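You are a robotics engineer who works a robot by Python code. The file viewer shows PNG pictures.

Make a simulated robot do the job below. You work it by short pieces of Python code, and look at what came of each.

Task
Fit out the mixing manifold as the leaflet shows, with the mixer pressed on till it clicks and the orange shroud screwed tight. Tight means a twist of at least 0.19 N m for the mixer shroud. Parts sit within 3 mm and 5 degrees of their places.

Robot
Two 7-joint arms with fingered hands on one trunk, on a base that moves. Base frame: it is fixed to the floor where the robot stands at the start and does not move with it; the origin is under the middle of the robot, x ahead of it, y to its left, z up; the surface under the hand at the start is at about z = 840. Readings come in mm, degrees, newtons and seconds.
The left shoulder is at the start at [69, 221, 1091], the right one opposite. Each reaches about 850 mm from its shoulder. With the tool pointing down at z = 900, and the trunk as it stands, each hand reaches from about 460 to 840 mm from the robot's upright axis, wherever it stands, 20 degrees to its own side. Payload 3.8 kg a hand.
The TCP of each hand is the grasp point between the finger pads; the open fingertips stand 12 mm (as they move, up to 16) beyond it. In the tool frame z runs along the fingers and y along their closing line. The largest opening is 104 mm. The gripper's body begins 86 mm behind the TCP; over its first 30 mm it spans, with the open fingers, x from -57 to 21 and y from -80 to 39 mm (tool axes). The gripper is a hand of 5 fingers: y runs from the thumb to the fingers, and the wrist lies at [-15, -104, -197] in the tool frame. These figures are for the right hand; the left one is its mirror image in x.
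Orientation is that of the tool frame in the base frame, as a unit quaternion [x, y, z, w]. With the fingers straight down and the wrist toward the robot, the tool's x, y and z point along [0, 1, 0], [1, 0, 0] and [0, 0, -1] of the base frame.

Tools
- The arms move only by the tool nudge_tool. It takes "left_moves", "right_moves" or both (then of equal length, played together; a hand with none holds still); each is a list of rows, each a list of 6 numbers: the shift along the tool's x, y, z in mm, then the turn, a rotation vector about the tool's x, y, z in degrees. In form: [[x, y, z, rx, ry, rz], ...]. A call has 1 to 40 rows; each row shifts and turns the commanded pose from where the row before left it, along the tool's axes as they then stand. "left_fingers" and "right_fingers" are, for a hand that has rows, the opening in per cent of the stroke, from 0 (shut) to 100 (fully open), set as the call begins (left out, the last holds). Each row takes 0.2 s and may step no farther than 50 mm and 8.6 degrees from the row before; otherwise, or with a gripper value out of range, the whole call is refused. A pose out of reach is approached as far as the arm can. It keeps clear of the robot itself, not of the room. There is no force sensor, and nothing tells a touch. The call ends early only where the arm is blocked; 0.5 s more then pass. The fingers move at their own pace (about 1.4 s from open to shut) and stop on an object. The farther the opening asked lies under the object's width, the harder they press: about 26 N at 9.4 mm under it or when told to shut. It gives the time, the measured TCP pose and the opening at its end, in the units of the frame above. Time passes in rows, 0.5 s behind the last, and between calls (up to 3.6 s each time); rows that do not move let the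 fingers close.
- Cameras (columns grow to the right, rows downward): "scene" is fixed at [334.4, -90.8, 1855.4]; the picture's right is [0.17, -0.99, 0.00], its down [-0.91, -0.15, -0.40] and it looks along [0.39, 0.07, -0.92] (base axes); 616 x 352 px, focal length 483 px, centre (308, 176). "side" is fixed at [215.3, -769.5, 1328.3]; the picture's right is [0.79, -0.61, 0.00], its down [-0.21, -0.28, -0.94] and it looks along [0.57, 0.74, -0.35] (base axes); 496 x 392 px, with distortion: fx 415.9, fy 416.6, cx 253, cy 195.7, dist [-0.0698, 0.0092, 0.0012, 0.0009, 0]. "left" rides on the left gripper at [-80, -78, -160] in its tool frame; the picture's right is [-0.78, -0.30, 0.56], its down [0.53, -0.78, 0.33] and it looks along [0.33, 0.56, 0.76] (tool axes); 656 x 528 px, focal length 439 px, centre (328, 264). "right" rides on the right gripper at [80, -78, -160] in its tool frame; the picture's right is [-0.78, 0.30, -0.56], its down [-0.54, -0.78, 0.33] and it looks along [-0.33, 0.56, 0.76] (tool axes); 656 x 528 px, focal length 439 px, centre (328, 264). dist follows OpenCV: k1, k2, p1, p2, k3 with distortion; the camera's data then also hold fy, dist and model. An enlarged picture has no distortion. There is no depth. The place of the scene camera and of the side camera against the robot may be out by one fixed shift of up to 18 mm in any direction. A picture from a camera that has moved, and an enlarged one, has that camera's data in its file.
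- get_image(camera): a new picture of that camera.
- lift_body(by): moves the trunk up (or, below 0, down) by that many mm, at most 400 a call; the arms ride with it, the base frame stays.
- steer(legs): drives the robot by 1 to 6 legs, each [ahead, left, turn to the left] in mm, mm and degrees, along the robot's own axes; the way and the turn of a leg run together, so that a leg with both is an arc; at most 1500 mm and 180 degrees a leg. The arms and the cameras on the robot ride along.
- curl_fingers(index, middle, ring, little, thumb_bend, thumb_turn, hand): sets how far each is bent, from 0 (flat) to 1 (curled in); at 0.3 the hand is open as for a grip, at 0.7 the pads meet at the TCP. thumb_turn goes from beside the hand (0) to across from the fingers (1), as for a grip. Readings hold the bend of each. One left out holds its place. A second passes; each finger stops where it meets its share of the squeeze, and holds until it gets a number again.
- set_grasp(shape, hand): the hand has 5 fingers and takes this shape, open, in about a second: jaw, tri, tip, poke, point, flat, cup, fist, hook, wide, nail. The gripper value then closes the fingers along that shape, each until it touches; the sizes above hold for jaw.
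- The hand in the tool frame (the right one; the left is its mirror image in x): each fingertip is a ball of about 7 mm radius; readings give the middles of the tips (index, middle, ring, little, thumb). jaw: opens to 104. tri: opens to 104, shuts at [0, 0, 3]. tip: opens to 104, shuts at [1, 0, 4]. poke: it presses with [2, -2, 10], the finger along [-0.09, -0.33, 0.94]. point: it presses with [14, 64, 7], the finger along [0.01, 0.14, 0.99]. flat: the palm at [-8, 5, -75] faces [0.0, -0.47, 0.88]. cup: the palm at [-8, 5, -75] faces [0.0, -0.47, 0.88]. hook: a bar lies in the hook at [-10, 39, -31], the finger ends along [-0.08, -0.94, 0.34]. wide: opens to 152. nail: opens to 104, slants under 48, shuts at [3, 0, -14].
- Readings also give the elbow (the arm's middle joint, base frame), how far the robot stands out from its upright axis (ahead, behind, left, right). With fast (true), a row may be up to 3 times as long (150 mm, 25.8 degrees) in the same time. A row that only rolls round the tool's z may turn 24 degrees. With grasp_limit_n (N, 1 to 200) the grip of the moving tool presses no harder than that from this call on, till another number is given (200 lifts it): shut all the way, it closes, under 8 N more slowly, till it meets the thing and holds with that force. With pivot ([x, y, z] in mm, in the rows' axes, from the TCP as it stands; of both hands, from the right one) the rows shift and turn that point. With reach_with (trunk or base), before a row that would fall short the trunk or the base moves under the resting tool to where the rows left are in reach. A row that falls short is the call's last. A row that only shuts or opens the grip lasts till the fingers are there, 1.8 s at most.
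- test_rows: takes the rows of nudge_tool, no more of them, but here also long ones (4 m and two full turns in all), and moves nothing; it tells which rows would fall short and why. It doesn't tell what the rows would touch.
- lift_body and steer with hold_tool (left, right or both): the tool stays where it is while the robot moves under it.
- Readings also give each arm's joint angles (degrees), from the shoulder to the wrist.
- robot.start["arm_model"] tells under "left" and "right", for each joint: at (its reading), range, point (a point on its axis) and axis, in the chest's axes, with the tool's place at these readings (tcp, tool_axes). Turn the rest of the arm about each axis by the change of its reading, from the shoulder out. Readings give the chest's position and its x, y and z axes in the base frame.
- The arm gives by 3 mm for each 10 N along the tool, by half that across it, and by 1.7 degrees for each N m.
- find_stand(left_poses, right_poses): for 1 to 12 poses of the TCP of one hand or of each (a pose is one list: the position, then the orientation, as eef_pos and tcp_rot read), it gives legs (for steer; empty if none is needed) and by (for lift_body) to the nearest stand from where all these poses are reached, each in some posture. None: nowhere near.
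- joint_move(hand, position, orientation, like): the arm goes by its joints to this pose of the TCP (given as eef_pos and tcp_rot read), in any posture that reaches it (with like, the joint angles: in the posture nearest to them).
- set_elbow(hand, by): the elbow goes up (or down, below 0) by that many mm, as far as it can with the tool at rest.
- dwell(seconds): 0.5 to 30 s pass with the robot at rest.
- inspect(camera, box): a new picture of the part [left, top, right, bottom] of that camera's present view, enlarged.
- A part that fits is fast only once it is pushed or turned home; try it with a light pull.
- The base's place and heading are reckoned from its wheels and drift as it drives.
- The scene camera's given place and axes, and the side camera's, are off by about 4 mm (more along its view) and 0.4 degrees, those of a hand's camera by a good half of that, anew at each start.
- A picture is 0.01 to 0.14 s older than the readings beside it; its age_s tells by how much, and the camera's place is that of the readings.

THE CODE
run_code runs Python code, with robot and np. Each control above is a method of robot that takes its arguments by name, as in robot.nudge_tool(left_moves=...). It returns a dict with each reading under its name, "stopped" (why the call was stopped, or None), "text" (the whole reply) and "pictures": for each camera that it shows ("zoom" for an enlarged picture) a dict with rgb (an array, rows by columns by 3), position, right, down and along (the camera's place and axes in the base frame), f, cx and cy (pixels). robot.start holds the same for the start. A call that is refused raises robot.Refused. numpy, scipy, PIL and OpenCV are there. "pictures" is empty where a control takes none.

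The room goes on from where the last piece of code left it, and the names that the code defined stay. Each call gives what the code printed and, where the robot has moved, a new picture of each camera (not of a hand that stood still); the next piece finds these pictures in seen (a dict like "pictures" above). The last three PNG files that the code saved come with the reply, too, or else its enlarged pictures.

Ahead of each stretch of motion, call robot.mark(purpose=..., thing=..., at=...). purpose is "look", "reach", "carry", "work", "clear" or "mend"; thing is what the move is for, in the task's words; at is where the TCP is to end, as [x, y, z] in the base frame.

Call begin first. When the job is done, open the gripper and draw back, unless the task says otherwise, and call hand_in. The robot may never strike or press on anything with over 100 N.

Request:
begin()

```text
The code runs in /workdir/runs/start0.
t: 0.0
left_eef_pos: [514.4, 301.2, 1107.9]
left_tcp_rot: [0.707, 0.707, 0.0, -0.001]
left_width: 103.7
left_shape: jaw
left_bend: [0.3, 0.3, 0.3, 0.3, 0.3, 0.97]
left_fingertips: [[-6.0, 57.9, 3.1], [10.7, 59.1, 4.5], [28.6, 60.1, -0.2], [43.0, 56.9, -18.8], [-0.2, -59.0, 2.0]]
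left_joint angles: [78.7, 50.4, -19.2, 108.1, 60.6, -114.1, 28.7]
left_elbow: [257.3, 441.8, 1042.3]
right_eef_pos: [549.1, -142.8, 1104.1]
right_tcp_rot: [0.707, 0.707, -0.001, -0.001]
right_width: 103.7
right_shape: jaw
right_bend: [0.3, 0.3, 0.3, 0.3, 0.3, 0.97]
right_fingertips: [[5.9, 58.0, 2.2], [-10.9, 59.0, 3.9], [-28.2, 58.9, 0.5], [-42.9, 56.1, -18.9], [0.3, -59.6, 1.9]]
right_joint angles: [99.3, 37.4, -50.0, 102.0, -118.3, 107.4, -130.8]
right_elbow: [318.3, -382.5, 1097.8]
trunk travel left (down, up): [-175.0, 281.0]
robot x, y, heading: [-0.0, 2.5, 0.1]
stands out: [626.0, 316.0, 519.0, 459.0]
chest position: [29.1, 0.3, 1099.2]
chest axes: [[0.9785, 0.0, -0.2062], [0.0, 1.0, 0.0], [0.2062, 0.0, 0.9785]]
at 0 s; pictures: scene, right, left, side
```

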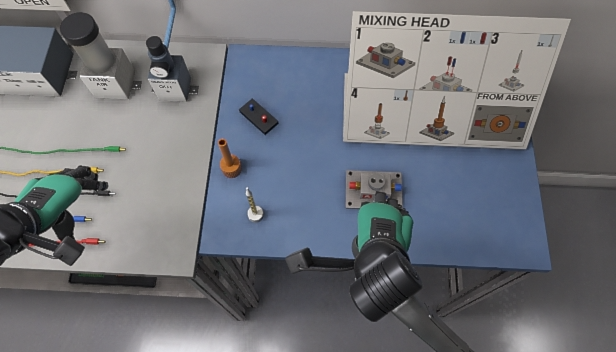

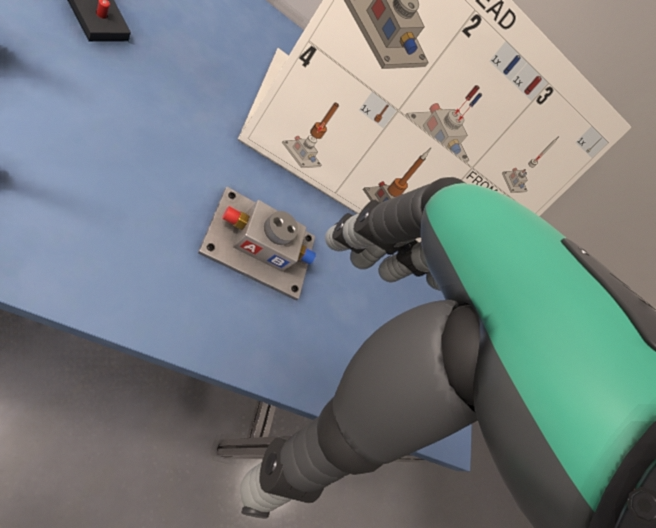

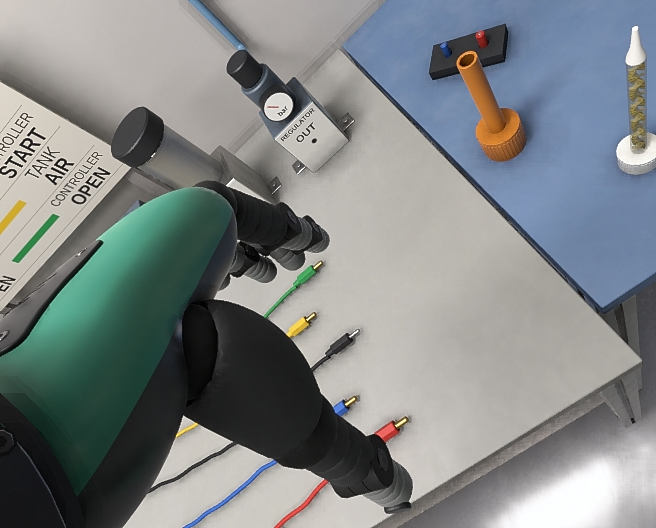

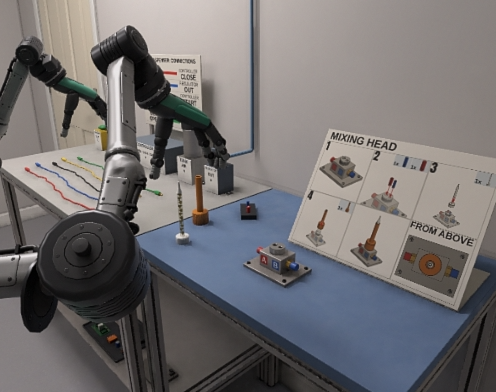

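```python
from PIL import Image
import numpy as np, cv2
def save(p,name):
    Image.fromarray(np.asarray(p['rgb']).astype(np.uint8)).save(name)
def zoom(cam,box,name=None):
    r=robot.inspect(camera=cam,box=box)
    p=r['pictures']['zoom']
    if name: save(p,name)
    return p
z1=zoom('scene',[340,5,575,155],'a.png')
z2=zoom('scene',[415,25,495,95],'b.png')
z3=zoom('side',[285,120,496,320],'c.png')
print({k:(v if k!='rgb' else v.shape) for k,v in z1.items()})
print(robot.start.keys())
print(robot.start['arm_model'])
```

```text
{'position': array([ 334.4,  -90.8, 1855.4]), 'right': array([ 0.1664, -0.9861,  0.    ]), 'down': array([-0.9053, -0.1528, -0.3963]), 'along': array([ 0.3908,  0.066 , -0.9181]), 'f': 1134.1, 'cx': -42.8, 'cy': 401.3, 'age_s': 0.09, 'rgb': (352, 616, 3)}
dict_keys(['stopped', 'text', 't', 'left_eef_pos', 'left_tcp_rot', 'left_width', 'left_shape', 'left_bend', 'left_fingertips', 'left_joint angles', 'left_elbow', 'right_eef_pos', 'right_tcp_rot', 'right_width', 'right_shape', 'right_bend', 'right_fingertips', 'right_joint angles', 'right_elbow', 'trunk travel left (down, up)', 'robot x, y, heading', 'stands out', 'chest position', 'chest axes', 'pictures', 'arm_model'])
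{'left': {'at': [78.68, 50.38, -19.22, 108.06, 60.55, -114.11, 28.71], 'range': [[-66.0, 170.0], [-23.0, 147.0], [-147.0, 147.0], [2.0, 144.0], [-164.0, 164.0], [-115.0, 115.0], [-172.0, 172.0]], 'point': [[39.6, 152.0, 0.2], [39.6, 221.1, 0.2], [94.4, 288.5, -10.7], [235.0, 439.8, -10.3], [279.5, 413.5, 85.7], [328.2, 315.7, 280.1], [369.7, 315.7, 244.0]], 'axis': [[0.0, -1.0, 0.0], [0.1959, 0.0, 0.9806], [-0.6253, -0.7703, 0.1249], [0.6488, -0.6021, -0.4653], [-0.2184, 0.4385, -0.8718], [-0.3158, -0.877, -0.362], [-0.7536, 0.0, 0.6574]], 'slides': [False, False, False, False, False, False, False], 'tcp': [471.1, 300.7, 108.7], 'tool_axes': [[0.0, 1.0, 0.0], [0.9785, 0.0, 0.2062], [0.2062, 0.0, -0.9785]]}, 'right': {'at': [99.32, 37.43, -50.03, 102.05, -118.33, 107.45, -130.81], 'range': [[-66.0, 170.0], [-23.0, 147.0], [-147.0, 147.0], [2.0, 144.0], [-164.0, 164.0], [-115.0, 115.0], [-172.0, 172.0]], 'point': [[39.6, -152.1, 0.2], [39.6, -221.1, 0.2], [108.3, -274.4, 11.5], [279.0, -380.6, 58.8], [323.1, -318.7, 136.9], [364.2, -157.6, 285.6], [405.6, -157.6, 249.4]], 'axis': [[0.0, -1.0, 0.0], [0.1622, 0.0, -0.9868], [0.7836, -0.6078, 0.1288], [-0.5095, -0.5101, 0.6929], [0.1841, 0.722, 0.6669], [-0.4981, 0.6535, -0.57], [0.7532, 0.0003, -0.6578]], 'slides': [False, False, False, False, False, False, False], 'tcp': [507.0, -142.6, 114.1], 'tool_axes': [[-0.0003, 1.0, 0.0], [0.9786, 0.0003, 0.2056], [0.2056, 0.0001, -0.9786]]}}
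at 0 s; pictures: a.png, b.png, c.png
```

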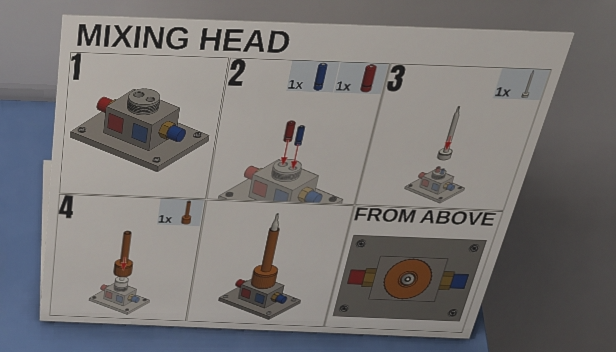

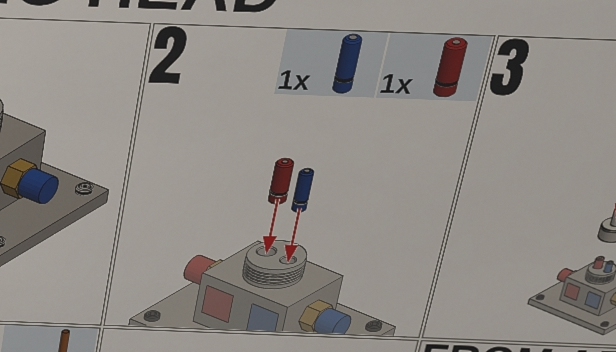

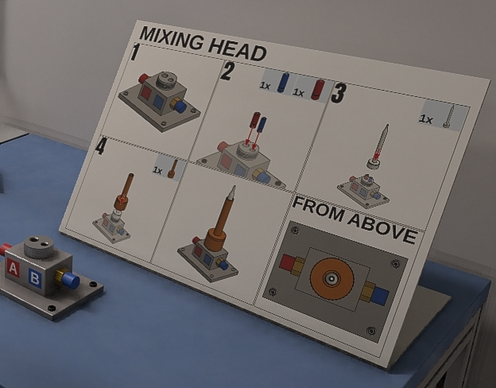

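```python
z=zoom('scene',[485,35,545,90],'a.png')
z=zoom('scene',[350,88,410,143],'b.png')
z=zoom('scene',[405,90,535,148],'c.png')
```

```text
at 0 s; pictures: a.png, b.png, c.png
```

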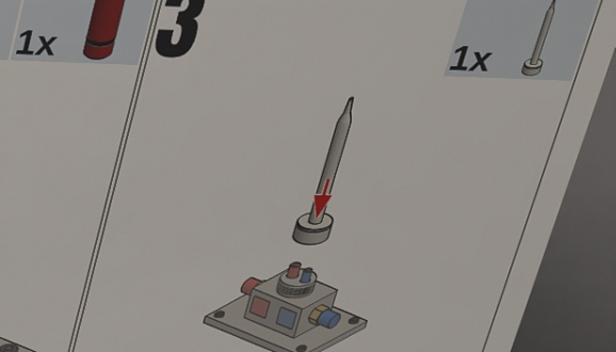

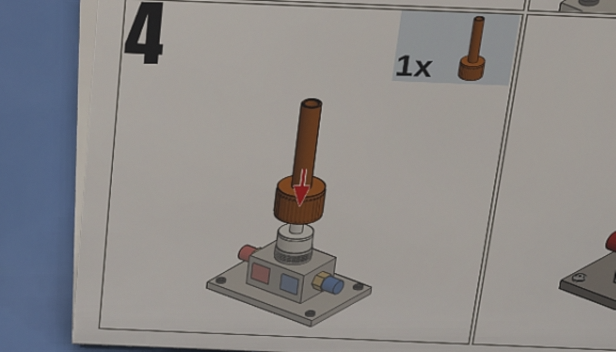

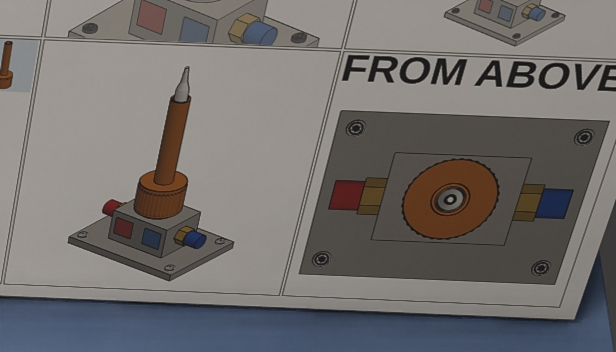

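```python
zs_man=zoom('scene',[325,160,427,218],'a.png')
zs_hold=zoom('scene',[208,88,310,146],'b.png')
zs_mix=zoom('scene',[175,132,335,224],'c.png')
```

```text
at 0 s; pictures: a.png, b.png, c.png
```

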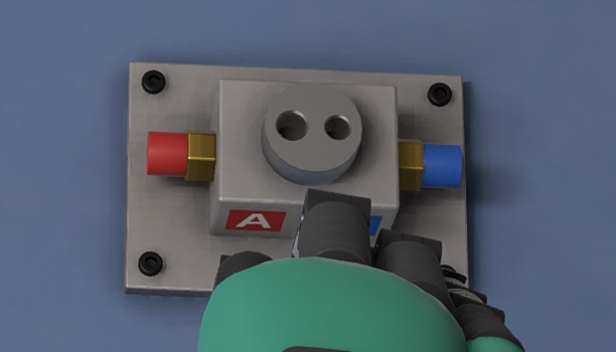

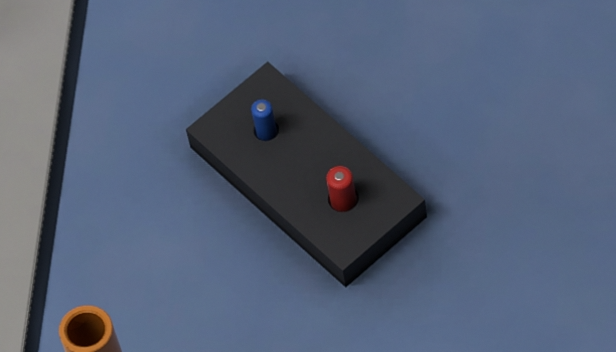

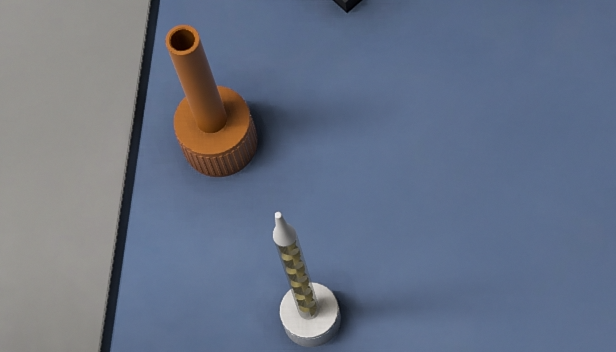

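```python
zd_man=zoom('side',[236,228,319,293],'a.png')
zd_hold=zoom('side',[207,178,290,243],'b.png')
zd_mix=zoom('side',[145,168,250,251],'c.png')
```

```text
at 0 s; pictures: a.png, b.png, c.png
```

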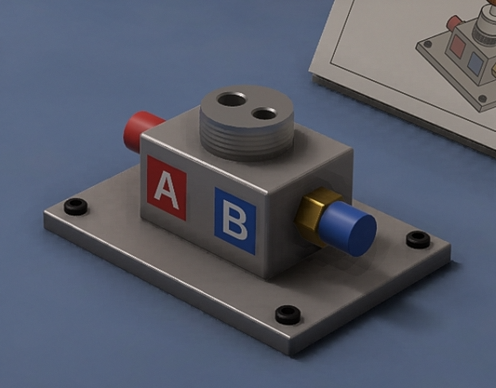

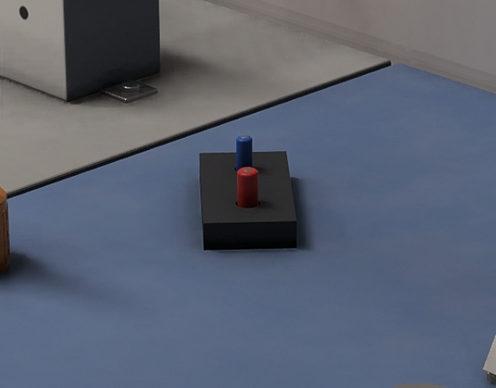

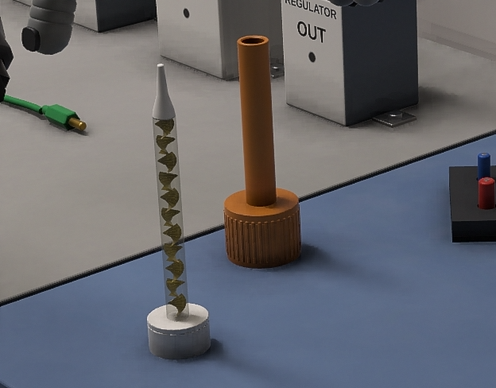

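```python
zr_man=zoom('right',[190,175,340,300],'a.png')
zl_hold=zoom('left',[415,10,545,170],'b.png')
zl_mix=zoom('left',[540,15,656,185],'c.png')
```

```text
at 0 s; pictures: a.png, b.png, c.png
```

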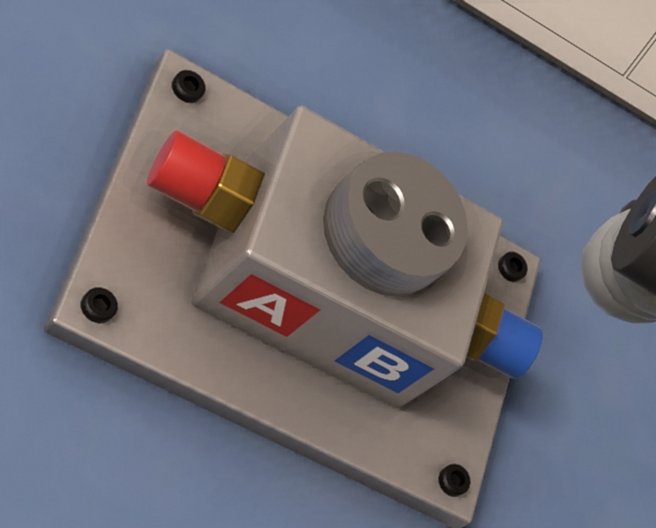

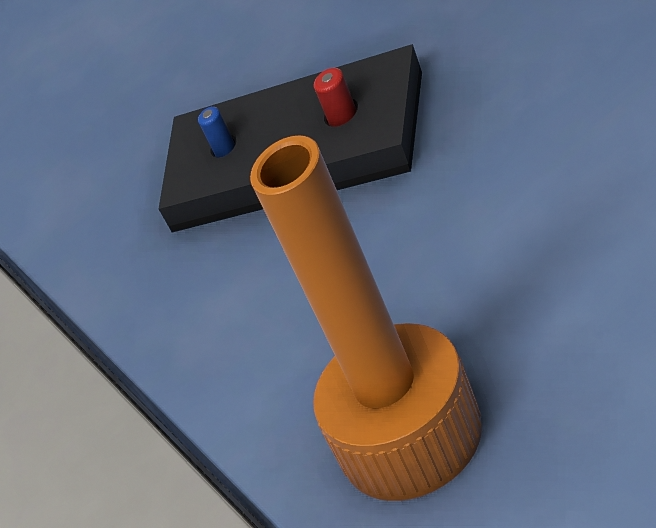

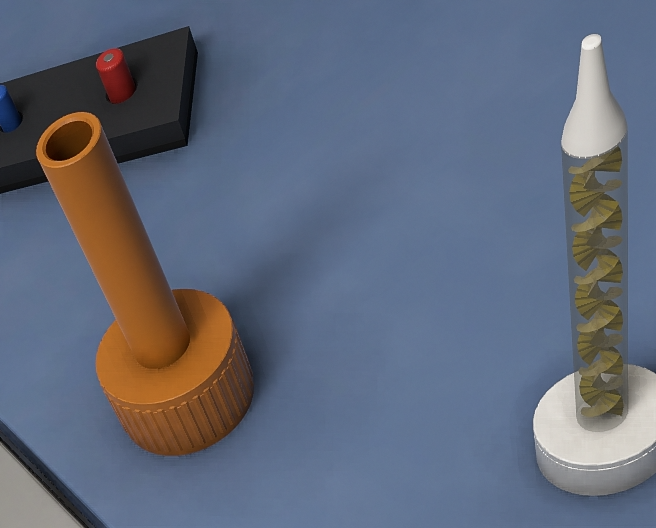

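```python
from scipy.spatial.transform import Rotation as Rot
def ray(p,u,v):
    d=np.array(p['along'])+np.array(p['right'])*(u-p['cx'])/p['f']+np.array(p['down'])*(v-p['cy'])/p.get('fy',p['f'])
    return np.array(p['position'],float),d/np.linalg.norm(d)
def proj(p,X):
    d=np.asarray(X,float)-np.array(p['position'])
    z=d@np.array(p['along'])
    return np.stack([p['cx']+p['f']*(d@np.array(p['right']))/z,p['cy']+p['f']*(d@np.array(p['down']))/z],-1)
def tri(obs):
    A=np.zeros((3,3));b=np.zeros(3);R=[]
    for p,u,v in obs:
        o,d=ray(p,u,v);M=np.eye(3)-np.outer(d,d);A+=M;b+=M@o;R.append((o,M))
    X=np.linalg.solve(A,b)
    return X,[round(float(np.linalg.norm(M@(X-o))),1) for o,M in R]
def onz(p,u,v,z):
    o,d=ray(p,u,v);return o+d*(z-o[2])/d[2]
np.set_printoptions(precision=2,suppress=True,linewidth=160)
print('holeA',tri([(zs_man,291.5,125),(zd_man,232,99),(zr_man,384,199)]))
print('holeB',tri([(zs_man,338,127),(zd_man,264,114),(zr_man,438,229)]))
print('red',tri([(zs_hold,339,176),(zd_hold,247,171),(zl_hold,327,78)]))
print('blue',tri([(zs_hold,261,107),(zd_hold,244,138),(zl_hold,208,115)]))
print('shroud top',tri([(zs_mix,183,39),(zd_mix,253,41),(zl_hold,285,165)]))
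print('mixer top',tri([(zs_mix,278,214),(zd_mix,161,65),(zl_mix,592,41)]))
for k in ['scene','side','left','right']:
    p=robot.start['pictures'][k];print(k,{a:b for a,b in p.items() if a!='rgb'})
```

```text
holeA (array([ 749.69, -155.64,  905.92]), [6.0, 3.7, 7.7])
holeB (array([ 751.71, -171.61,  905.68]), [6.3, 3.6, 7.7])
red (array([877.45, 107.76, 877.54]), [4.4, 5.0, 7.6])
blue (array([902.67, 143.66, 877.19]), [4.3, 5.2, 7.9])
shroud top (array([747.59, 157.83, 980.85]), [4.0, 4.6, 7.3])
mixer top (array([ 649.02,   81.82, 1007.28]), [3.7, 4.3, 6.6])
scene {'position': array([ 334.4,  -90.8, 1855.4]), 'right': array([ 0.17, -0.99,  0.  ]), 'down': array([-0.91, -0.15, -0.4 ]), 'along': array([ 0.39,  0.07, -0.92]), 'f': 483.3, 'cx': 308.0, 'cy': 176.0, 'age_s': 0.09}
side {'position': array([ 215.3, -769.5, 1328.3]), 'right': array([ 0.79, -0.61,  0.  ]), 'down': array([-0.21, -0.28, -0.94]), 'along': array([ 0.57,  0.74, -0.35]), 'f': 415.9, 'cx': 253.0, 'cy': 195.7, 'fy': 416.6, 'dist': array([-0.07,  0.01,  0.  ,  0.  ,  0.  ]), 'model': 'radial', 'age_s': 0.087}
left {'position': array([ 436.7,  218.9, 1267.5]), 'right': array([-0.3 , -0.78, -0.56]), 'down': array([-0.78,  0.53, -0.33]), 'along': array([ 0.55,  0.33, -0.76]), 'f': 438.9, 'cx': 328.0, 'cy': 264.0, 'age_s': 0.109}
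right {'position': array([ 473.2,  -60.9, 1265.8]), 'right': array([ 0.3 , -0.78,  0.56]), 'down': array([-0.78, -0.54, -0.33]), 'along': array([ 0.56, -0.33, -0.76]), 'f': 438.9, 'cx': 328.0, 'cy': 264.0, 'age_s': 0.098}
at 0 s; pictures: none, as the robot has not moved
```

```python
S=robot.start['pictures']
sc=S['scene']
for nm,(u,v) in dict(tabFL=(199,252),tabFR=(551,270),tabBL=(227,44),greyFR=(194,277),greyFL=(0,266),leafL=(343,141),leafR=(527,149)).items():
    print(nm,onz(sc,u,v,845))
print('legs',onz(sc,243,318,0),onz(sc,470,295,0),onz(sc,252,303,0))
print('leaf top',tri([(z1,62,15),(z3,137,20)]),tri([(z1,574,33),(z3,490,78)]))
print('leaf bottom',tri([(z1,40,320),(z3,58,232)]),tri([(z1,471,338),(z3,390,369)]))
zl_base=zoom('left',[590,110,656,185],'a.png')
zd_base=zoom('side',[160,215,205,255],'b.png')
zs_base=zoom('scene',[225,180,285,230],'c.png')
```

```text
tabFL [551.76 181.65 845.  ]
tabFR [ 637.35 -557.35  845.  ]
tabBL [1095.66  249.8   845.  ]
greyFR [498.3  178.39 845.  ]
greyFL [452.74 587.59 845.  ]
leafL [866.54 -84.38 845.  ]
leafR [ 917.18 -510.65  845.  ]
legs [518.11 184.9    0.  ] [ 742.99 -642.77    0.  ] [576.94 163.5    0.  ]
leaf top (array([1005.49,  -65.18, 1119.17]), [0.6, 0.6]) (array([1053.62, -480.81, 1122.43]), [0.6, 0.6])
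leaf bottom (array([857.32, -84.62, 858.34]), [1.4, 1.4]) (array([ 906.77, -503.06,  862.26]), [0.4, 0.4])
at 0 s; pictures: a.png, b.png, c.png
```

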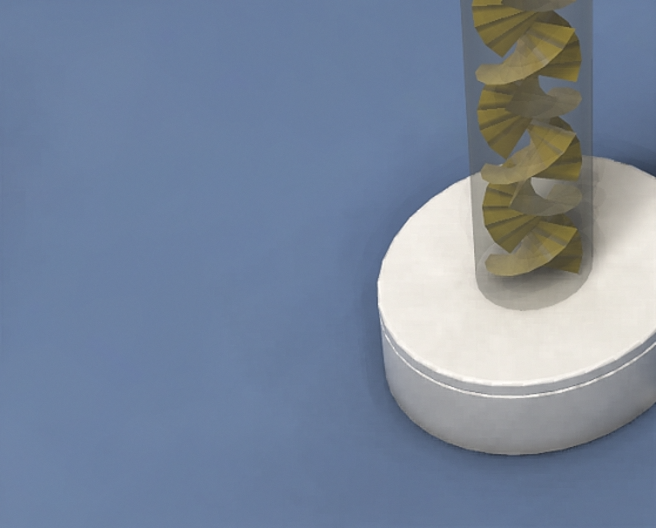

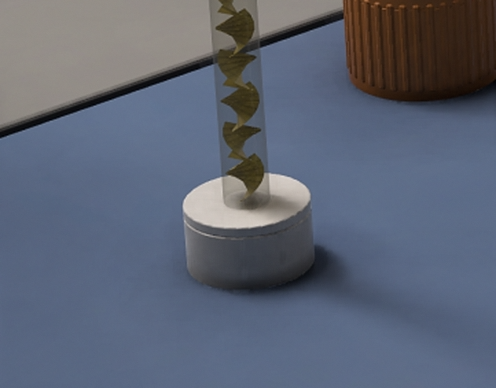

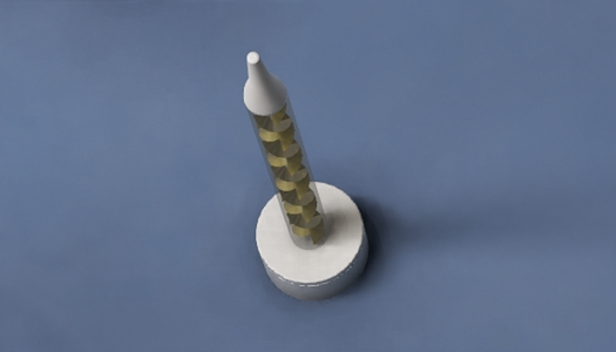

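```python
zr_hold=zoom('right',[50,0,160,88],'a.png')
zr_boss=zoom('right',[255,205,310,250],'b.png')
zl_pins=zoom('left',[425,15,515,87],'c.png')
```

```text
at 0 s; pictures: a.png, b.png, c.png
```

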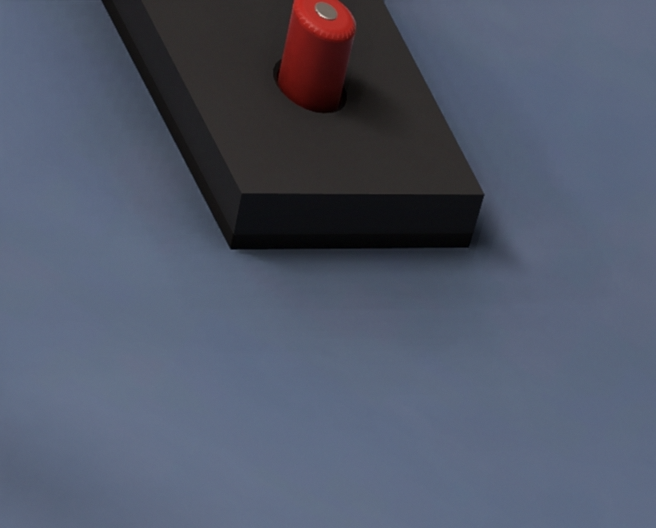

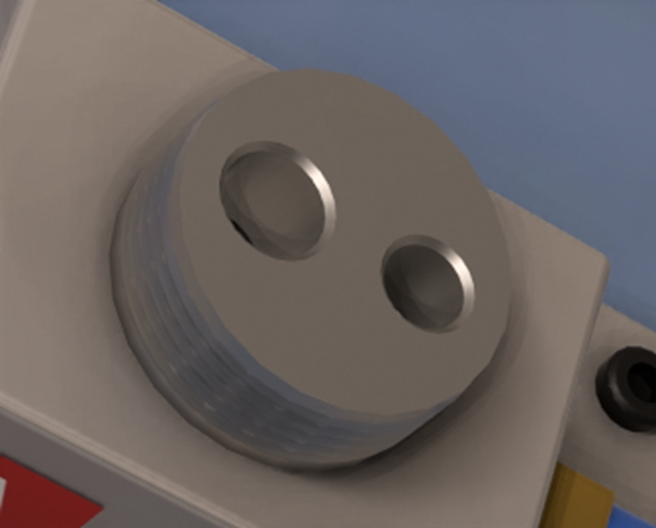

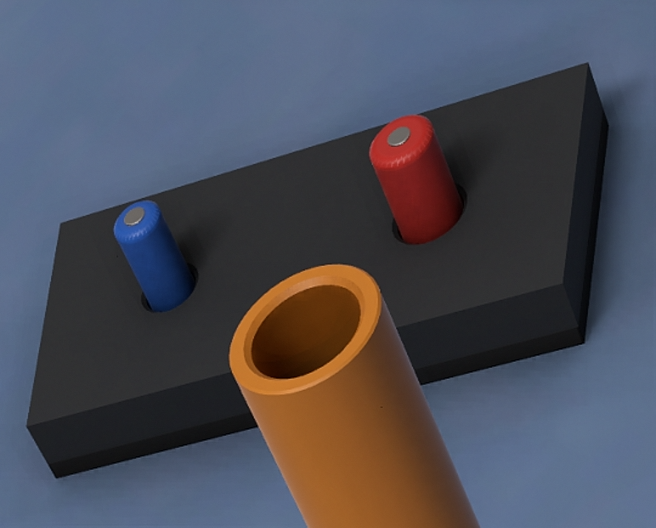

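```python
from scipy.optimize import least_squares
OBS=[]  # (name,cam,pic,u,v,sigma_px,epoch)
def strip(p): return {k:v for k,v in p.items() if k!='rgb'}
def add(cam,p,d,s=1.0,ep=0):
    for n,(u,v) in d.items(): OBS.append((n,cam,strip(p),u,v,s,ep))
add('scene',zs_hold,dict(H1=(345,270),H2=(426,202),H3=(268,63),H4=(186,130),H1b=(346,287),H2b=(426,217),H4b=(190,147),red=(339,176),blue=(261,107)))
add('side',zd_hold,dict(H1=(203,223),H2=(296,221),H3=(286,151),H4=(199,153),H1b=(204,250),H2b=(296,248),red=(247,171),blue=(244,138)))
add('right',zr_hold,dict(H1=(241,194),H2=(483,195),H1b=(231,248),H2b=(470,247),red=(326,10)),1.5)
add('left',zl_pins,dict(H1=(562,284),H2=(588,63),H3=(61,223),H4=(27,426),H1b=(584,343),H2b=(608,124),H4b=(55,478),red=(399,136),blue=(134,216),shtop=(306,329)),1.5)
add('scene',zs_man,dict(A=(291.5,125),B=(338,127),bFL=(153,81),bFR=(440,93),bNL=(150,262),pFL=(130,62),pFR=(464,76),pNL=(124,288)))
add('side',zd_man,dict(A=(232,99),B=(264,114),bNL=(76,203),bNR=(287,311),bFR=(418,236),pNL=(44,211),pNR=(290,338),pFR=(451,243)))
add('right',zr_man,dict(bFL=(188,85),bFR=(514,265),bNL=(98,303),bNR=(456,479),pFL=(167,49),pNL=(48,326),pFR=(540,257)),1.5)
add('right',zr_boss,dict(A=(278,200.5),B=(428,283.5)),1.5)
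add('scene',zs_mix,dict(shtop=(183,39)));add('side',zd_mix,dict(shtop=(253,41),mxtop=(161,65)))
add('scene',zs_base,dict(mxtop=(253,58)));add('left',zl_mix,dict(mxtop=(592,41)))
add('scene',z1,dict(L1=(62,15),L2=(574,33),L3=(40,320)),1.0);add('side',z3,dict(L1=(137,20),L2=(490,78),L3=(58,232)),1.0)
add('right',S['right'],dict(L2=(631,127),L3=(238,138)),1.0)
CAMS=['scene','side','left','right']
CAL={c:np.zeros(6) for c in CAMS}; CAL['shift']=np.zeros(3); DRIFT={0:np.zeros(3)}; PIV={0:np.zeros(3)}
def corr(p,cam,cal=None,ep=0,drift=None):
    cal=cal or CAL; drift=drift or DRIFT
    q=dict(p); R=np.array([p['right'],p['down'],p['along']],float).T
    e=cal[cam]; pos=np.array(p['position'],float)+R@e[:3]
    R2=R@Rot.from_rotvec(np.radians(e[3:])).as_matrix()
    if cam in('scene','side'): pos=pos+cal['shift']
    elif ep:
        d=drift[ep];Rz=Rot.from_euler('z',d[2],degrees=True).as_matrix()
        pos=Rz@(pos-PIV[ep])+PIV[ep]+[d[0],d[1],0];R2=Rz@R2
    q.update(position=pos,right=R2[:,0],down=R2[:,1],along=R2[:,2]);return q
PTS={}
def BA(extra=None,verbose=True):
    names=sorted({o[0] for o in OBS}); eps=sorted({o[6] for o in OBS}-{0})
    for n in names:
        if n not in PTS: PTS[n]=tri([(o[2],o[3],o[4]) for o in OBS if o[0]==n])[0]
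    x0=np.concatenate([CAL[c] for c in CAMS]+[CAL['shift']]+[DRIFT[e] for e in eps]+[PTS[n] for n in names])
    def unp(x):
        cal={c:x[6*i:6*i+6] for i,c in enumerate(CAMS)};cal['shift']=x[24:27]
        dr={0:np.zeros(3)};k=27
        for e in eps: dr[e]=x[k:k+3];k+=3
        return cal,dr,{n:x[k+3*i:k+3*i+3] for i,n in enumerate(names)}
    def res(x):
        cal,dr,P=unp(x);r=[];cache={}
        for n,cam,p,u,v,s,ep in OBS:
            key=(cam,p['f'],p['cx'],p['cy'],tuple(p['position']),tuple(p['along']),ep)
            if key not in cache: cache[key]=corr(p,cam,cal,ep,dr)
            r+=list((proj(cache[key],P[n])-[u,v])/s)
        for c in CAMS:
            s=np.array([2.5,2.5,4,.25,.25,.25]) if c in('scene','side') else np.array([1.4,1.4,2.2,.15,.15,.15])
            r+=list(cal[c]/s)
        r+=list(cal['shift']/10)
        for e in eps: r+=list(dr[e]/[6,6,0.6])
        if extra: r+=list(extra(P,cal,dr))
        return np.array(r)
    sol=least_squares(res,x0,loss='soft_l1',f_scale=2.0)
    cal,dr,P=unp(sol.x);CAL.update(cal);DRIFT.update(dr);PTS.update(P)
    r=res(sol.x)[:2*len(OBS)].reshape(-1,2)
    if verbose:
        print('rms',np.sqrt((r**2).mean()));print([(o[0],o[1],rr.round(1)) for o,rr in zip(OBS,r) if np.abs(rr).max()>2])
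        for k,v in CAL.items(): print(k,v)
        print(DRIFT)
    return sol
def level(P,cal,dr):
    r=[]
    for grp in (['H1','H2','H3','H4'],['H1b','H2b','H4b'],['pFL','pFR','pNL','pNR'],['bFL','bFR','bNL','bNR'],['A','B'],['red','blue']):
        m=np.mean([P[g][2] for g in grp]); r+=[(P[g][2]-m)/0.15 for g in grp]
    return r
BA(level)
for n,v in PTS.items(): print(n,v)
```

```text
rms 0.5913497987731243
[('H1', 'scene', array([-2.2,  0.8])), ('pNL', 'right', array([ 1.2, -2.3]))]
scene [ 0.17  1.42  2.36  0.04 -0.33 -0.15]
side [ 0.43 -0.94  1.44  0.05 -0.23  0.23]
left [-1.72  0.3  -0.46  0.02  0.01 -0.03]
right [ 0.6   1.03  2.41 -0.21  0.16  0.02]
shift [ -0.13   1.26 -13.13]
{0: array([0., 0., 0.])}
A [ 747.  -154.   899.1]
B [ 748.96 -169.84  899.08]
H1 [843.05 104.23 855.43]
H1b [843.22 104.26 841.73]
H2 [878.55  79.38 855.44]
H2b [879.03  79.38 841.72]
H3 [929.51 152.6  855.47]
H4 [893.84 177.45 855.49]
H4b [894.17 177.71 841.74]
L1 [1004.36  -58.4  1105.11]
L2 [1055.88 -473.93 1105.27]
L3 [856.82 -76.83 844.76]
bFL [ 776.53 -104.38  851.75]
bFR [ 789.81 -209.29  851.75]
bNL [ 705.82 -112.94  851.77]
bNR [ 718.47 -217.83  851.77]
blue [898.88 146.44 872.55]
mxtop [ 646.72   83.52 1001.51]
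pFL [784.29 -95.03 848.75]
pFR [ 799.54 -217.12  848.78]
pNL [ 695.48 -105.56  848.72]
pNR [ 711.06 -227.63  848.75]
red [873.95 110.57 872.58]
shtop [744.8  159.89 975.2 ]
at 0 s; pictures: none, as the robot has not moved
```

```python
def C(p,cam,ep=0): return corr(p,cam,None,ep)
def fitcirc(P):
    P=np.array(P)[:,:2];A=np.c_[2*P,np.ones(len(P))];s=np.linalg.lstsq(A,(P**2).sum(1),rcond=None)[0]
    return s[:2],np.sqrt(s[2]+s[0]**2+s[1]**2)
q=C(zr_boss,'right')
print('A',fitcirc([onz(q,u,v,899.1) for u,v in [(219,188),(262,141),(337,213),(295,260),(240,240),(316,161)]]))
print('B',fitcirc([onz(q,u,v,899.1) for u,v in [(381,272),(416,235),(475,293),(440,333)]]))
print('boss',fitcirc([onz(q,u,v,899.1) for u,v in [(177,185),(305,69),(511,285),(390,415),(420,113),(250,340)]]))
def axdist(q,u,v,c):
    o,d=ray(q,u,v);n=np.cross(d,[0,0,1]);n/=np.linalg.norm(n);return abs((np.array([c[0],c[1],0])-o)@n)
def axz(q,u,v,c,r=0):
    # height where the ray meets the near wall of a vertical cylinder (r) round c
    o,d=ray(q,u,v);a=d[:2]@d[:2];w=o[:2]-np.array(c[:2]);b=w@d[:2];disc=b*b-a*(w@w-r*r)
    t=(-b-np.sqrt(max(disc,0)))/a;return (o+t*d)[2]
q=C(zl_pins,'left')
print('red r',axdist(q,383,190,PTS['red']),axdist(q,447,165,PTS['red']),'blue r',axdist(q,130,270,PTS['blue']),axdist(q,176,245,PTS['blue']))
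print('sh tube',fitcirc([onz(q,u,v,975.2) for u,v in [(230,355),(335,264),(383,303),(275,394)]]),fitcirc([onz(q,u,v,975.2) for u,v in [(251,350),(325,285),(361,312),(285,379)]]))
q=C(zd_mix,'side');s=PTS['shtop'];m=PTS['mxtop']
print('nut r',axdist(q,224,215,s),axdist(q,300,215,s),'nut top z',axz(q,262,217,s,21),'bot',axz(q,264,267,s,21))
print('mixer cone',axz(q,163,119,m,6),axz(q,162,95,m,3))
q=C(zd_base,'side')
print('mx base r',axdist(q,183,215,m),axdist(q,312,215,m),'top',axz(q,248,228,m,16.5),'bot',axz(q,250,290,m,16.5),'tube r',axdist(q,216,100,m),axdist(q,263,100,m))
q=C(zd_man,'side');bc=(PTS['A']+PTS['B'])/2
print('boss bottom',axz(q,246,160,bc,17),axz(q,246,127,bc,17),'block corners',[onz(q,u,v,885) for u,v in [(140,135),(268,194),(353,150)]])
down=[0.7071,0.7071,0,0]
poses=[[874,110,868]+down,[899,146,868]+down,[747,-154,915]+down,[647,83,960]+down,[748,-162,1040]+down,[745,160,960]+down]
print(robot.find_stand(right_poses=poses)['text'])
print(robot.find_stand(left_poses=poses)['text'])
```

```text
A (array([ 747.09, -154.08]), np.float64(5.980277030271145))
B (array([ 749.02, -169.91]), np.float64(4.838555552381076))
boss (array([ 748.11, -161.45]), np.float64(16.70387788662469))
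red r 4.894573490130356 4.935877081062755 blue r 4.196676723544103 3.8520556817637064
sh tube (array([744.79, 159.87]), np.float64(8.888651242343796)) (array([744.4 , 160.09]), np.float64(6.410752874267952))
nut r 22.409651141100884 22.163499567187962 nut top z 874.6367296833884 bot 842.8012063774502
mixer cone 974.2779735538982 986.2504462975364
mx base r 16.61488855496469 16.168693262520243 top 859.7426298153115 bot 842.153548871854 tube r 6.11224101512602 5.702349798155042
boss bottom 886.1421768721609 899.429476274549 block corners [array([ 719.62, -134.34,  885.  ]), array([ 727.74, -196.26,  885.  ]), array([ 773.2, -191.1,  885. ])]
legs: [[150.0, 225.0, 0.0], [0.0, 0.0, 15.0]]
by: -100.0
legs: [[225.0, -75.0, 0.0]]
by: 0.0
at 0 s; pictures: scene, side
```

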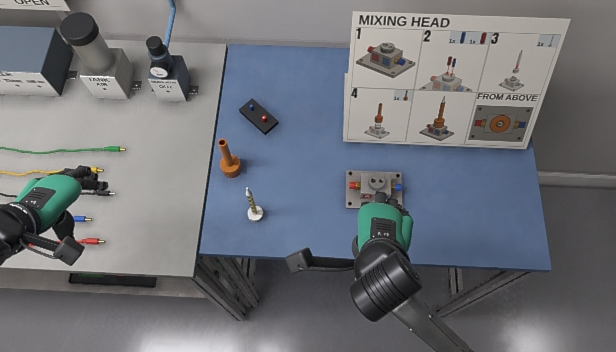

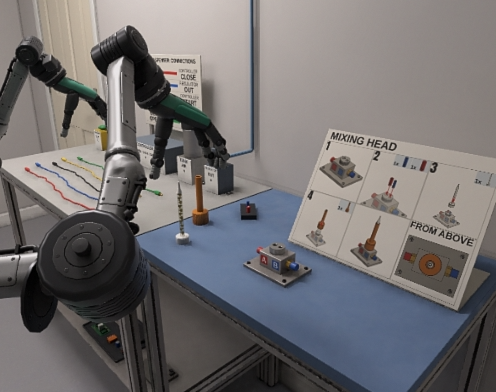

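```python
AM=robot.start['arm_model']['right']
def fk(q,am=AM):
    R=np.eye(3);t=np.zeros(3);pts=[]
    for i in range(7):
        p=np.array(am['point'][i]);a=np.array(am['axis'][i]);a=a/np.linalg.norm(a)
        pts.append(R@p+t)
        Ri=Rot.from_rotvec(a*np.radians(q[i]-am['at'][i])).as_matrix()
        t=R@(p-Ri@p)+t;R=R@Ri
    return R@np.array(am['tcp'])+t,R@np.array(am['tool_axes']).T,pts
LO=np.array(AM['range'])[:,0]+3;HI=np.array(AM['range'])[:,1]-3
def Rz(a): return Rot.from_euler('z',a,degrees=True).as_matrix()
R0=np.array([[0,1,0],[1,0,0],[0,0,-1.]]).T
def Rt(yaw,tilt=0): return Rz(yaw)@R0@Rot.from_euler('y',tilt,degrees=True).as_matrix()
def chest(bx,by,th,lift=0):
    return Rz(th)@np.array([29.1,0,1099.2+lift])+[bx,by,0],Rz(th)@np.array(robot.start['chest axes']).T
def ik(P,R,ch,q0):
    cp,cR=ch;Pl=cR.T@(np.array(P)-cp);Rl=cR.T@R
    def f(q):
        p,r,_=fk(q);return np.r_[p-Pl,5*np.degrees(Rot.from_matrix(r@Rl.T).as_rotvec()),0.02*(q-q0)]
    s=least_squares(f,np.clip(q0,LO+.01,HI-.01),bounds=(LO,HI))
    pts=fk(s.x)[2]
    return s.x,np.linalg.norm(s.fun[:6]),cR@pts[3]+cp,cR@pts[5]+cp
q0=np.array(AM['at'])
for st in [(90,95,30),(120,125,20)]:
    print(st)
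    q=q0.copy()
    for nm,P,y,l in [('red',[874,110,871],10,0),('A',[747,-154,910],10,0),('blue',[899,146,871],10,0),('mixer',[647,83,960],10,0),('mixer hi',[748,-162,1045],10,0),('mixer hi',[748,-162,1045],10,200),('shroud',[745,160,955],10,200),('sh hi',[748,-162,1180],10,200),('sh on',[748,-162,1005],10,200)]:
        q,e,el,w=ik(P,Rt(y),chest(*st,l),q);print(nm,q.round(0),round(e,1),el.round(0),w.round(0))
    for sg in (1,-1):
        qq=q.copy()
        for k in range(1,20):
            qn,e,el,w=ik([748,-162,1005],Rt(10+sg*10*k),chest(*st,200),qq)
            if e>1.5: break
            qq=qn
        print('yaw limit',10+sg*10*(k-1),qq.round(0))
```

```text
(90, 95, 30)
red [  79.   50.  -57.   73. -132.   70. -140.] 0.0 [ 533. -144. 1024.] [ 774.   77. 1068.]
A [  82.  108.  -72.  110. -101.   54. -152.] 0.0 [ 355. -339. 1120.] [ 647. -187. 1107.]
blue [  94.   43.  -80.   60. -120.   62. -138.] 0.0 [ 549. -102. 1066.] [ 799.  113. 1068.]
mixer [ 100.   79.  -75.  130. -117.   87. -110.] 0.0 [ 472. -265. 1096.] [ 547.   50. 1157.]
mixer hi [ 108.  100.  -70.  102.  -99.   81. -160.] 0.0 [ 383. -329. 1099.] [ 648. -195. 1242.]
mixer hi [  97.  106.  -94.  108. -109.   47. -150.] 0.0 [ 356. -340. 1294.] [ 648. -195. 1242.]
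shroud [  87.   56.  -94.   98. -138.   62. -102.] 0.0 [ 529. -168. 1242.] [ 645.  127. 1152.]
sh hi [ 105.  105.  -79.  107. -100.   70. -157.] 0.0 [ 363. -337. 1294.] [ 648. -195. 1377.]
sh on [  95.  105.  -99.  106. -113.   41. -147.] 0.0 [ 364. -337. 1292.] [ 648. -195. 1202.]
yaw limit 20 [  96.  105. -100.  103. -101.   38. -167.]
yaw limit -170 [ 101.   57. -112.   38.  -66.  112.    9.]
(120, 125, 20)
red [  81.   40.  -59.   74. -133.   71. -141.] 0.0 [ 532. -141. 1018.] [ 774.   77. 1068.]
A [  80.   98.  -68.  109. -103.   56. -153.] 0.0 [ 354. -337. 1106.] [ 647. -187. 1107.]
blue [  93.   34.  -78.   60. -123.   63. -139.] 0.0 [ 548. -101. 1059.] [ 799.  113. 1068.]
mixer [  97.   69.  -73.  131. -117.   88. -111.] 0.0 [ 471. -263. 1090.] [ 547.   50. 1157.]
mixer hi [ 104.   91.  -67.  102.  -98.   80. -160.] 0.0 [ 380. -327. 1104.] [ 648. -195. 1242.]
mixer hi [  89.   97.  -86.  108. -109.   47. -151.] 0.0 [ 355. -337. 1294.] [ 648. -195. 1242.]
shroud [  83.   47.  -89.   99. -141.   65. -106.] 0.0 [ 521. -171. 1219.] [ 645.  127. 1152.]
sh hi [ 100.   96.  -74.  106.  -99.   69. -158.] 0.0 [ 360. -335. 1299.] [ 648. -195. 1377.]
sh on [  86.   95.  -90.  106. -112.   41. -148.] 0.0 [ 363. -334. 1290.] [ 648. -195. 1202.]
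yaw limit 20 [  87.   95.  -90.  103. -100.   38. -167.]
yaw limit -170 [ 101.   47. -113.   38.  -66.  112.    9.]
at 0 s; pictures: none, as the robot has not moved
```

```python
robot.mark(purpose='reach',thing='red valve',at=[874,110,872])
r=robot.steer(legs=[[122,86,25]])
print(r['text'])
r=robot.set_grasp(shape='tip',hand='right')
print(r['text'])
```

```text
t: 2.1
left_eef_pos: [438.5, 601.5, 1107.5]
left_tcp_rot: [0.538, 0.843, -0.001, -0.001]
left_width: 103.7
left_shape: jaw
left_bend: [0.3, 0.3, 0.3, 0.3, 0.3, 0.97]
left_fingertips: [[-6.0, 57.9, 3.1], [10.7, 59.1, 4.5], [28.6, 60.1, -0.2], [43.0, 56.9, -18.8], [-0.2, -59.0, 2.0]]
left_joint angles: [78.7, 50.3, -19.3, 108.0, 60.5, -114.2, 28.7]
left_elbow: [148.6, 617.6, 1042.4]
right_eef_pos: [659.0, 215.7, 1105.7]
right_tcp_rot: [0.537, 0.843, -0.002, 0.0]
right_width: 103.7
right_shape: jaw
right_bend: [0.3, 0.3, 0.3, 0.3, 0.3, 0.97]
right_fingertips: [[5.9, 58.0, 2.2], [-10.9, 59.0, 3.9], [-28.2, 58.9, 0.5], [-42.9, 56.1, -18.9], [0.3, -59.6, 1.9]]
right_joint angles: [99.3, 37.5, -50.0, 102.0, -118.3, 107.5, -130.8]
right_elbow: [546.8, -98.9, 1099.6]
trunk travel left (down, up): [-175.0, 281.0]
robot x, y, heading: [101.5, 111.2, 25.1]
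stands out: [627.0, 374.0, 519.0, 459.0]
chest position: [128.2, 124.8, 1099.5]
chest axes: [[0.8868, 0.4133, -0.2069], [-0.4226, 0.9063, -0.0008], [0.1872, 0.0882, 0.9784]]
t: 3.0
left_eef_pos: [439.7, 599.1, 1107.8]
left_tcp_rot: [0.538, 0.843, 0.0, 0.0]
left_width: 103.7
left_shape: jaw
left_bend: [0.3, 0.3, 0.3, 0.3, 0.3, 0.97]
left_fingertips: [[-6.0, 57.9, 3.1], [10.7, 59.1, 4.5], [28.6, 60.1, -0.2], [43.0, 56.9, -18.8], [-0.2, -59.0, 2.0]]
left_joint angles: [78.8, 50.3, -19.3, 108.0, 60.6, -114.2, 28.7]
left_elbow: [146.8, 618.9, 1040.4]
right_eef_pos: [659.0, 213.8, 1106.4]
right_tcp_rot: [0.537, 0.843, -0.001, -0.001]
right_width: 103.3
right_shape: tip
right_bend: [0.31, 0.92, 0.93, 0.93, 0.3, 0.97]
right_fingertips: [[0.6, 58.1, 3.2], [-9.6, -4.1, -46.4], [-24.5, -7.7, -52.4], [-36.9, -9.0, -56.9], [0.3, -59.6, 1.9]]
right_joint angles: [99.3, 37.5, -50.0, 102.1, -118.3, 107.5, -130.8]
right_elbow: [546.8, -98.9, 1099.6]
trunk travel left (down, up): [-175.0, 281.0]
robot x, y, heading: [101.3, 110.8, 25.1]
stands out: [617.0, 374.0, 519.0, 460.0]
chest position: [126.6, 123.6, 1100.0]
chest axes: [[0.8871, 0.413, -0.2061], [-0.422, 0.9066, 0.0], [0.1869, 0.087, 0.9785]]
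at 3 s; pictures: scene, right, left, side
```

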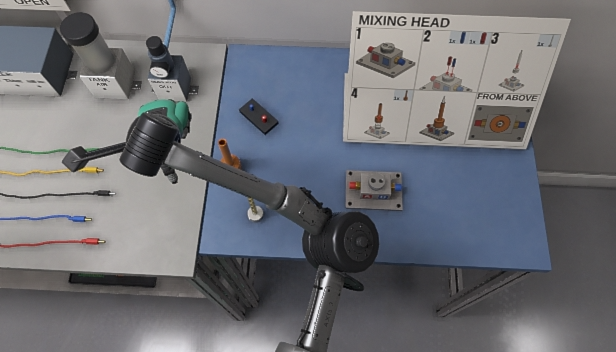

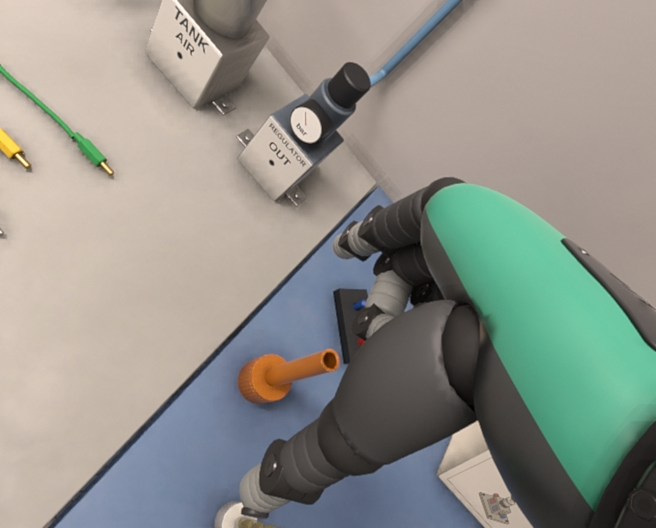

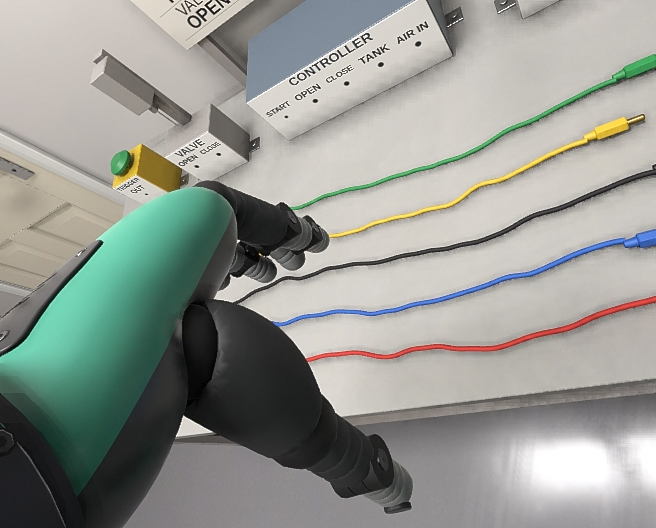

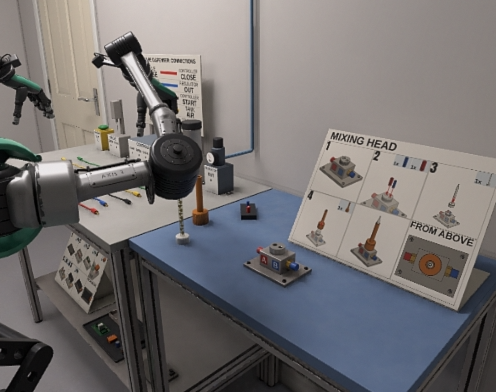

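```python
from scipy.spatial.transform import Slerp
from scipy.interpolate import CubicSpline
from math import comb
LAST=r
CMD=[np.array([659.0,214.5,1106.0]),Rt(25.1)]
def meas(r): return np.array(r['right_eef_pos'],float),Rot.from_quat(r['right_tcp_rot']).as_matrix()
def ypt(R):
    y=R[:,1];return np.degrees(np.arctan2(y[1],y[0]))
def show(r):
    P,R=meas(r)
    print('t',r['t'],'stopped',r['stopped'],'pos',P,'err',P-CMD[0],'rot err',np.degrees(Rot.from_matrix(R@CMD[1].T).as_rotvec()),'w',r['right_width'])
    print('  q',r['right_joint angles'],'elbow',r['right_elbow'],'tips',r['right_fingertips'][0],r['right_fingertips'][1],r['right_fingertips'][4])
def rows_from(poses,start=None):
    P,R=start or CMD;rows=[]
    for Pn,Rn in poses:
        rows.append([float(x) for x in np.r_[R.T@(Pn-P),np.degrees(Rot.from_matrix(R.T@Rn).as_rotvec())]]);P,R=Pn,Rn
    return rows
def prof(n):
    v=np.array([min(1,(i+0.7)/2.5,(n-i-0.5)/3.0) for i in range(n)]);return np.cumsum(v)/v.sum()
def bez(ctrl,R1=None,vmax=40,wmax=7,start=None,nmin=1):
    P0,Ra=start or CMD;R1=Ra if R1 is None else R1
    c=np.array([P0]+[np.array(x,float) for x in ctrl]);k=len(c)-1
    t=np.linspace(0,1,400);B=sum(comb(k,i)*((1-t)**(k-i)*t**i)[:,None]*c[i] for i in range(k+1))
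    s=np.r_[0,np.cumsum(np.linalg.norm(np.diff(B,axis=0),axis=1))];L=s[-1]
    rv=Rot.from_matrix(R1@Ra.T).as_rotvec();A=np.degrees(np.linalg.norm(rv))
    n=nmin
    while True:
        u=prof(n);m=np.diff(np.r_[0,u]).max()
        if m*L<=vmax and m*A<=wmax: break
        n+=1
    return [(np.array([np.interp(x*L,s,B[:,j]) for j in range(3)]) if L>1e-6 else P0.copy(),Rot.from_rotvec(rv*x).as_matrix()@Ra) for x in u]
def play(poses,fingers=None,**kw):
    global LAST
    rows=rows_from(poses)
    if fingers is not None: kw['right_fingers']=fingers
    r=robot.nudge_tool(right_moves=rows,**kw);CMD[0],CMD[1]=poses[-1][0].copy(),poses[-1][1].copy();LAST=r;show(r);return r
def hold(n=1): return [(CMD[0].copy(),CMD[1].copy())]*n
def segd(a,b,c,d):
    t=np.linspace(0,1,25)[:,None];A=a+(b-a)*t;Bq=c+(d-c)*t
    return np.linalg.norm(A[:,None]-Bq[None],axis=2).min()
OBST={'mixer':(np.array([646.7,83.5,850]),np.array([646.7,83.5,998]),6),'shroud':(np.array([744.8,159.9,850]),np.array([744.8,159.9,970]),10)}
def clear(poses,w=30,obst=None):
    obst=obst or OBST
    cp=np.array(LAST['chest position']);cR=np.array(LAST['chest axes']).T;q=np.array(LAST['right_joint angles']);out={}
    for P,R in poses:
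        q,e,el,wr=ik(P,R,(cp,cR),q);T=lambda *x:P+R@np.array(x,float)
        caps={'thumb':(T(0,-w/2-7,3),T(0,-55,-80),14),'thenar':(T(-5,-50,-85),T(-15,-60,-140),32),'wrist':(T(-15,-60,-140),T(-15,-104,-197),55),'cam':(T(80,-78,-160),T(80,-85,-175),30),'fore':(wr,el,42),'elbow':(el,el,85)}
        for a,(p1,p2,r1) in caps.items():
            for b,(p3,p4,r2) in obst.items():
                out[a+'-'+b]=min(out.get(a+'-'+b,999),segd(p1,p2,p3,p4)-r1-r2)
    print({k:round(v) for k,v in out.items() if v<70},'end q',q.round(0),'elbow',el.round(0))
# drift check from the hand camera's present view
p=seen['right'];q=C(p,'right')
for n in ['shtop','H3','H4','L3','blue']: print(n,proj(q,PTS[n]))
zq=zoom('right',[290,275,400,385],'a.png')
path=bez([[850,120,1110],[874,110,1040],[874,110,915]],Rt(8))
print(len(path));clear(path);clear([([874,110,871],Rt(8))][0:0]+[(np.array([874,110,871.]),Rt(8))])
print(robot.test_rows(right_moves=rows_from(path+[(np.array([874,110,871.]),Rt(8))]))['text'])
```

```text
shtop [335.  366.7]
H3 [369.44 294.05]
H4 [342.13 292.87]
L3 [439.15 479.39]
blue [367.71 307.62]
12
{'thenar-shroud': 64, 'wrist-shroud': 68} end q [  84.   44.  -56.   72. -132.   76. -141.] elbow [ 534. -133. 1036.]
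{'thenar-shroud': 59, 'wrist-shroud': 45, 'cam-shroud': 36, 'fore-mixer': 55} end q [  80.   44.  -59.   72. -133.   71. -139.] elbow [ 530. -137. 1022.]
every row is in reach
right fingertips at the last pose, as now bent (base frame): [[930.0, 118.0, 868.0], [870.0, 100.0, 917.0], [869.0, 83.0, 924.0], [868.0, 71.0, 927.0], [815.0, 101.0, 869.0]]
at 3 s; pictures: scene, side, a.png
```

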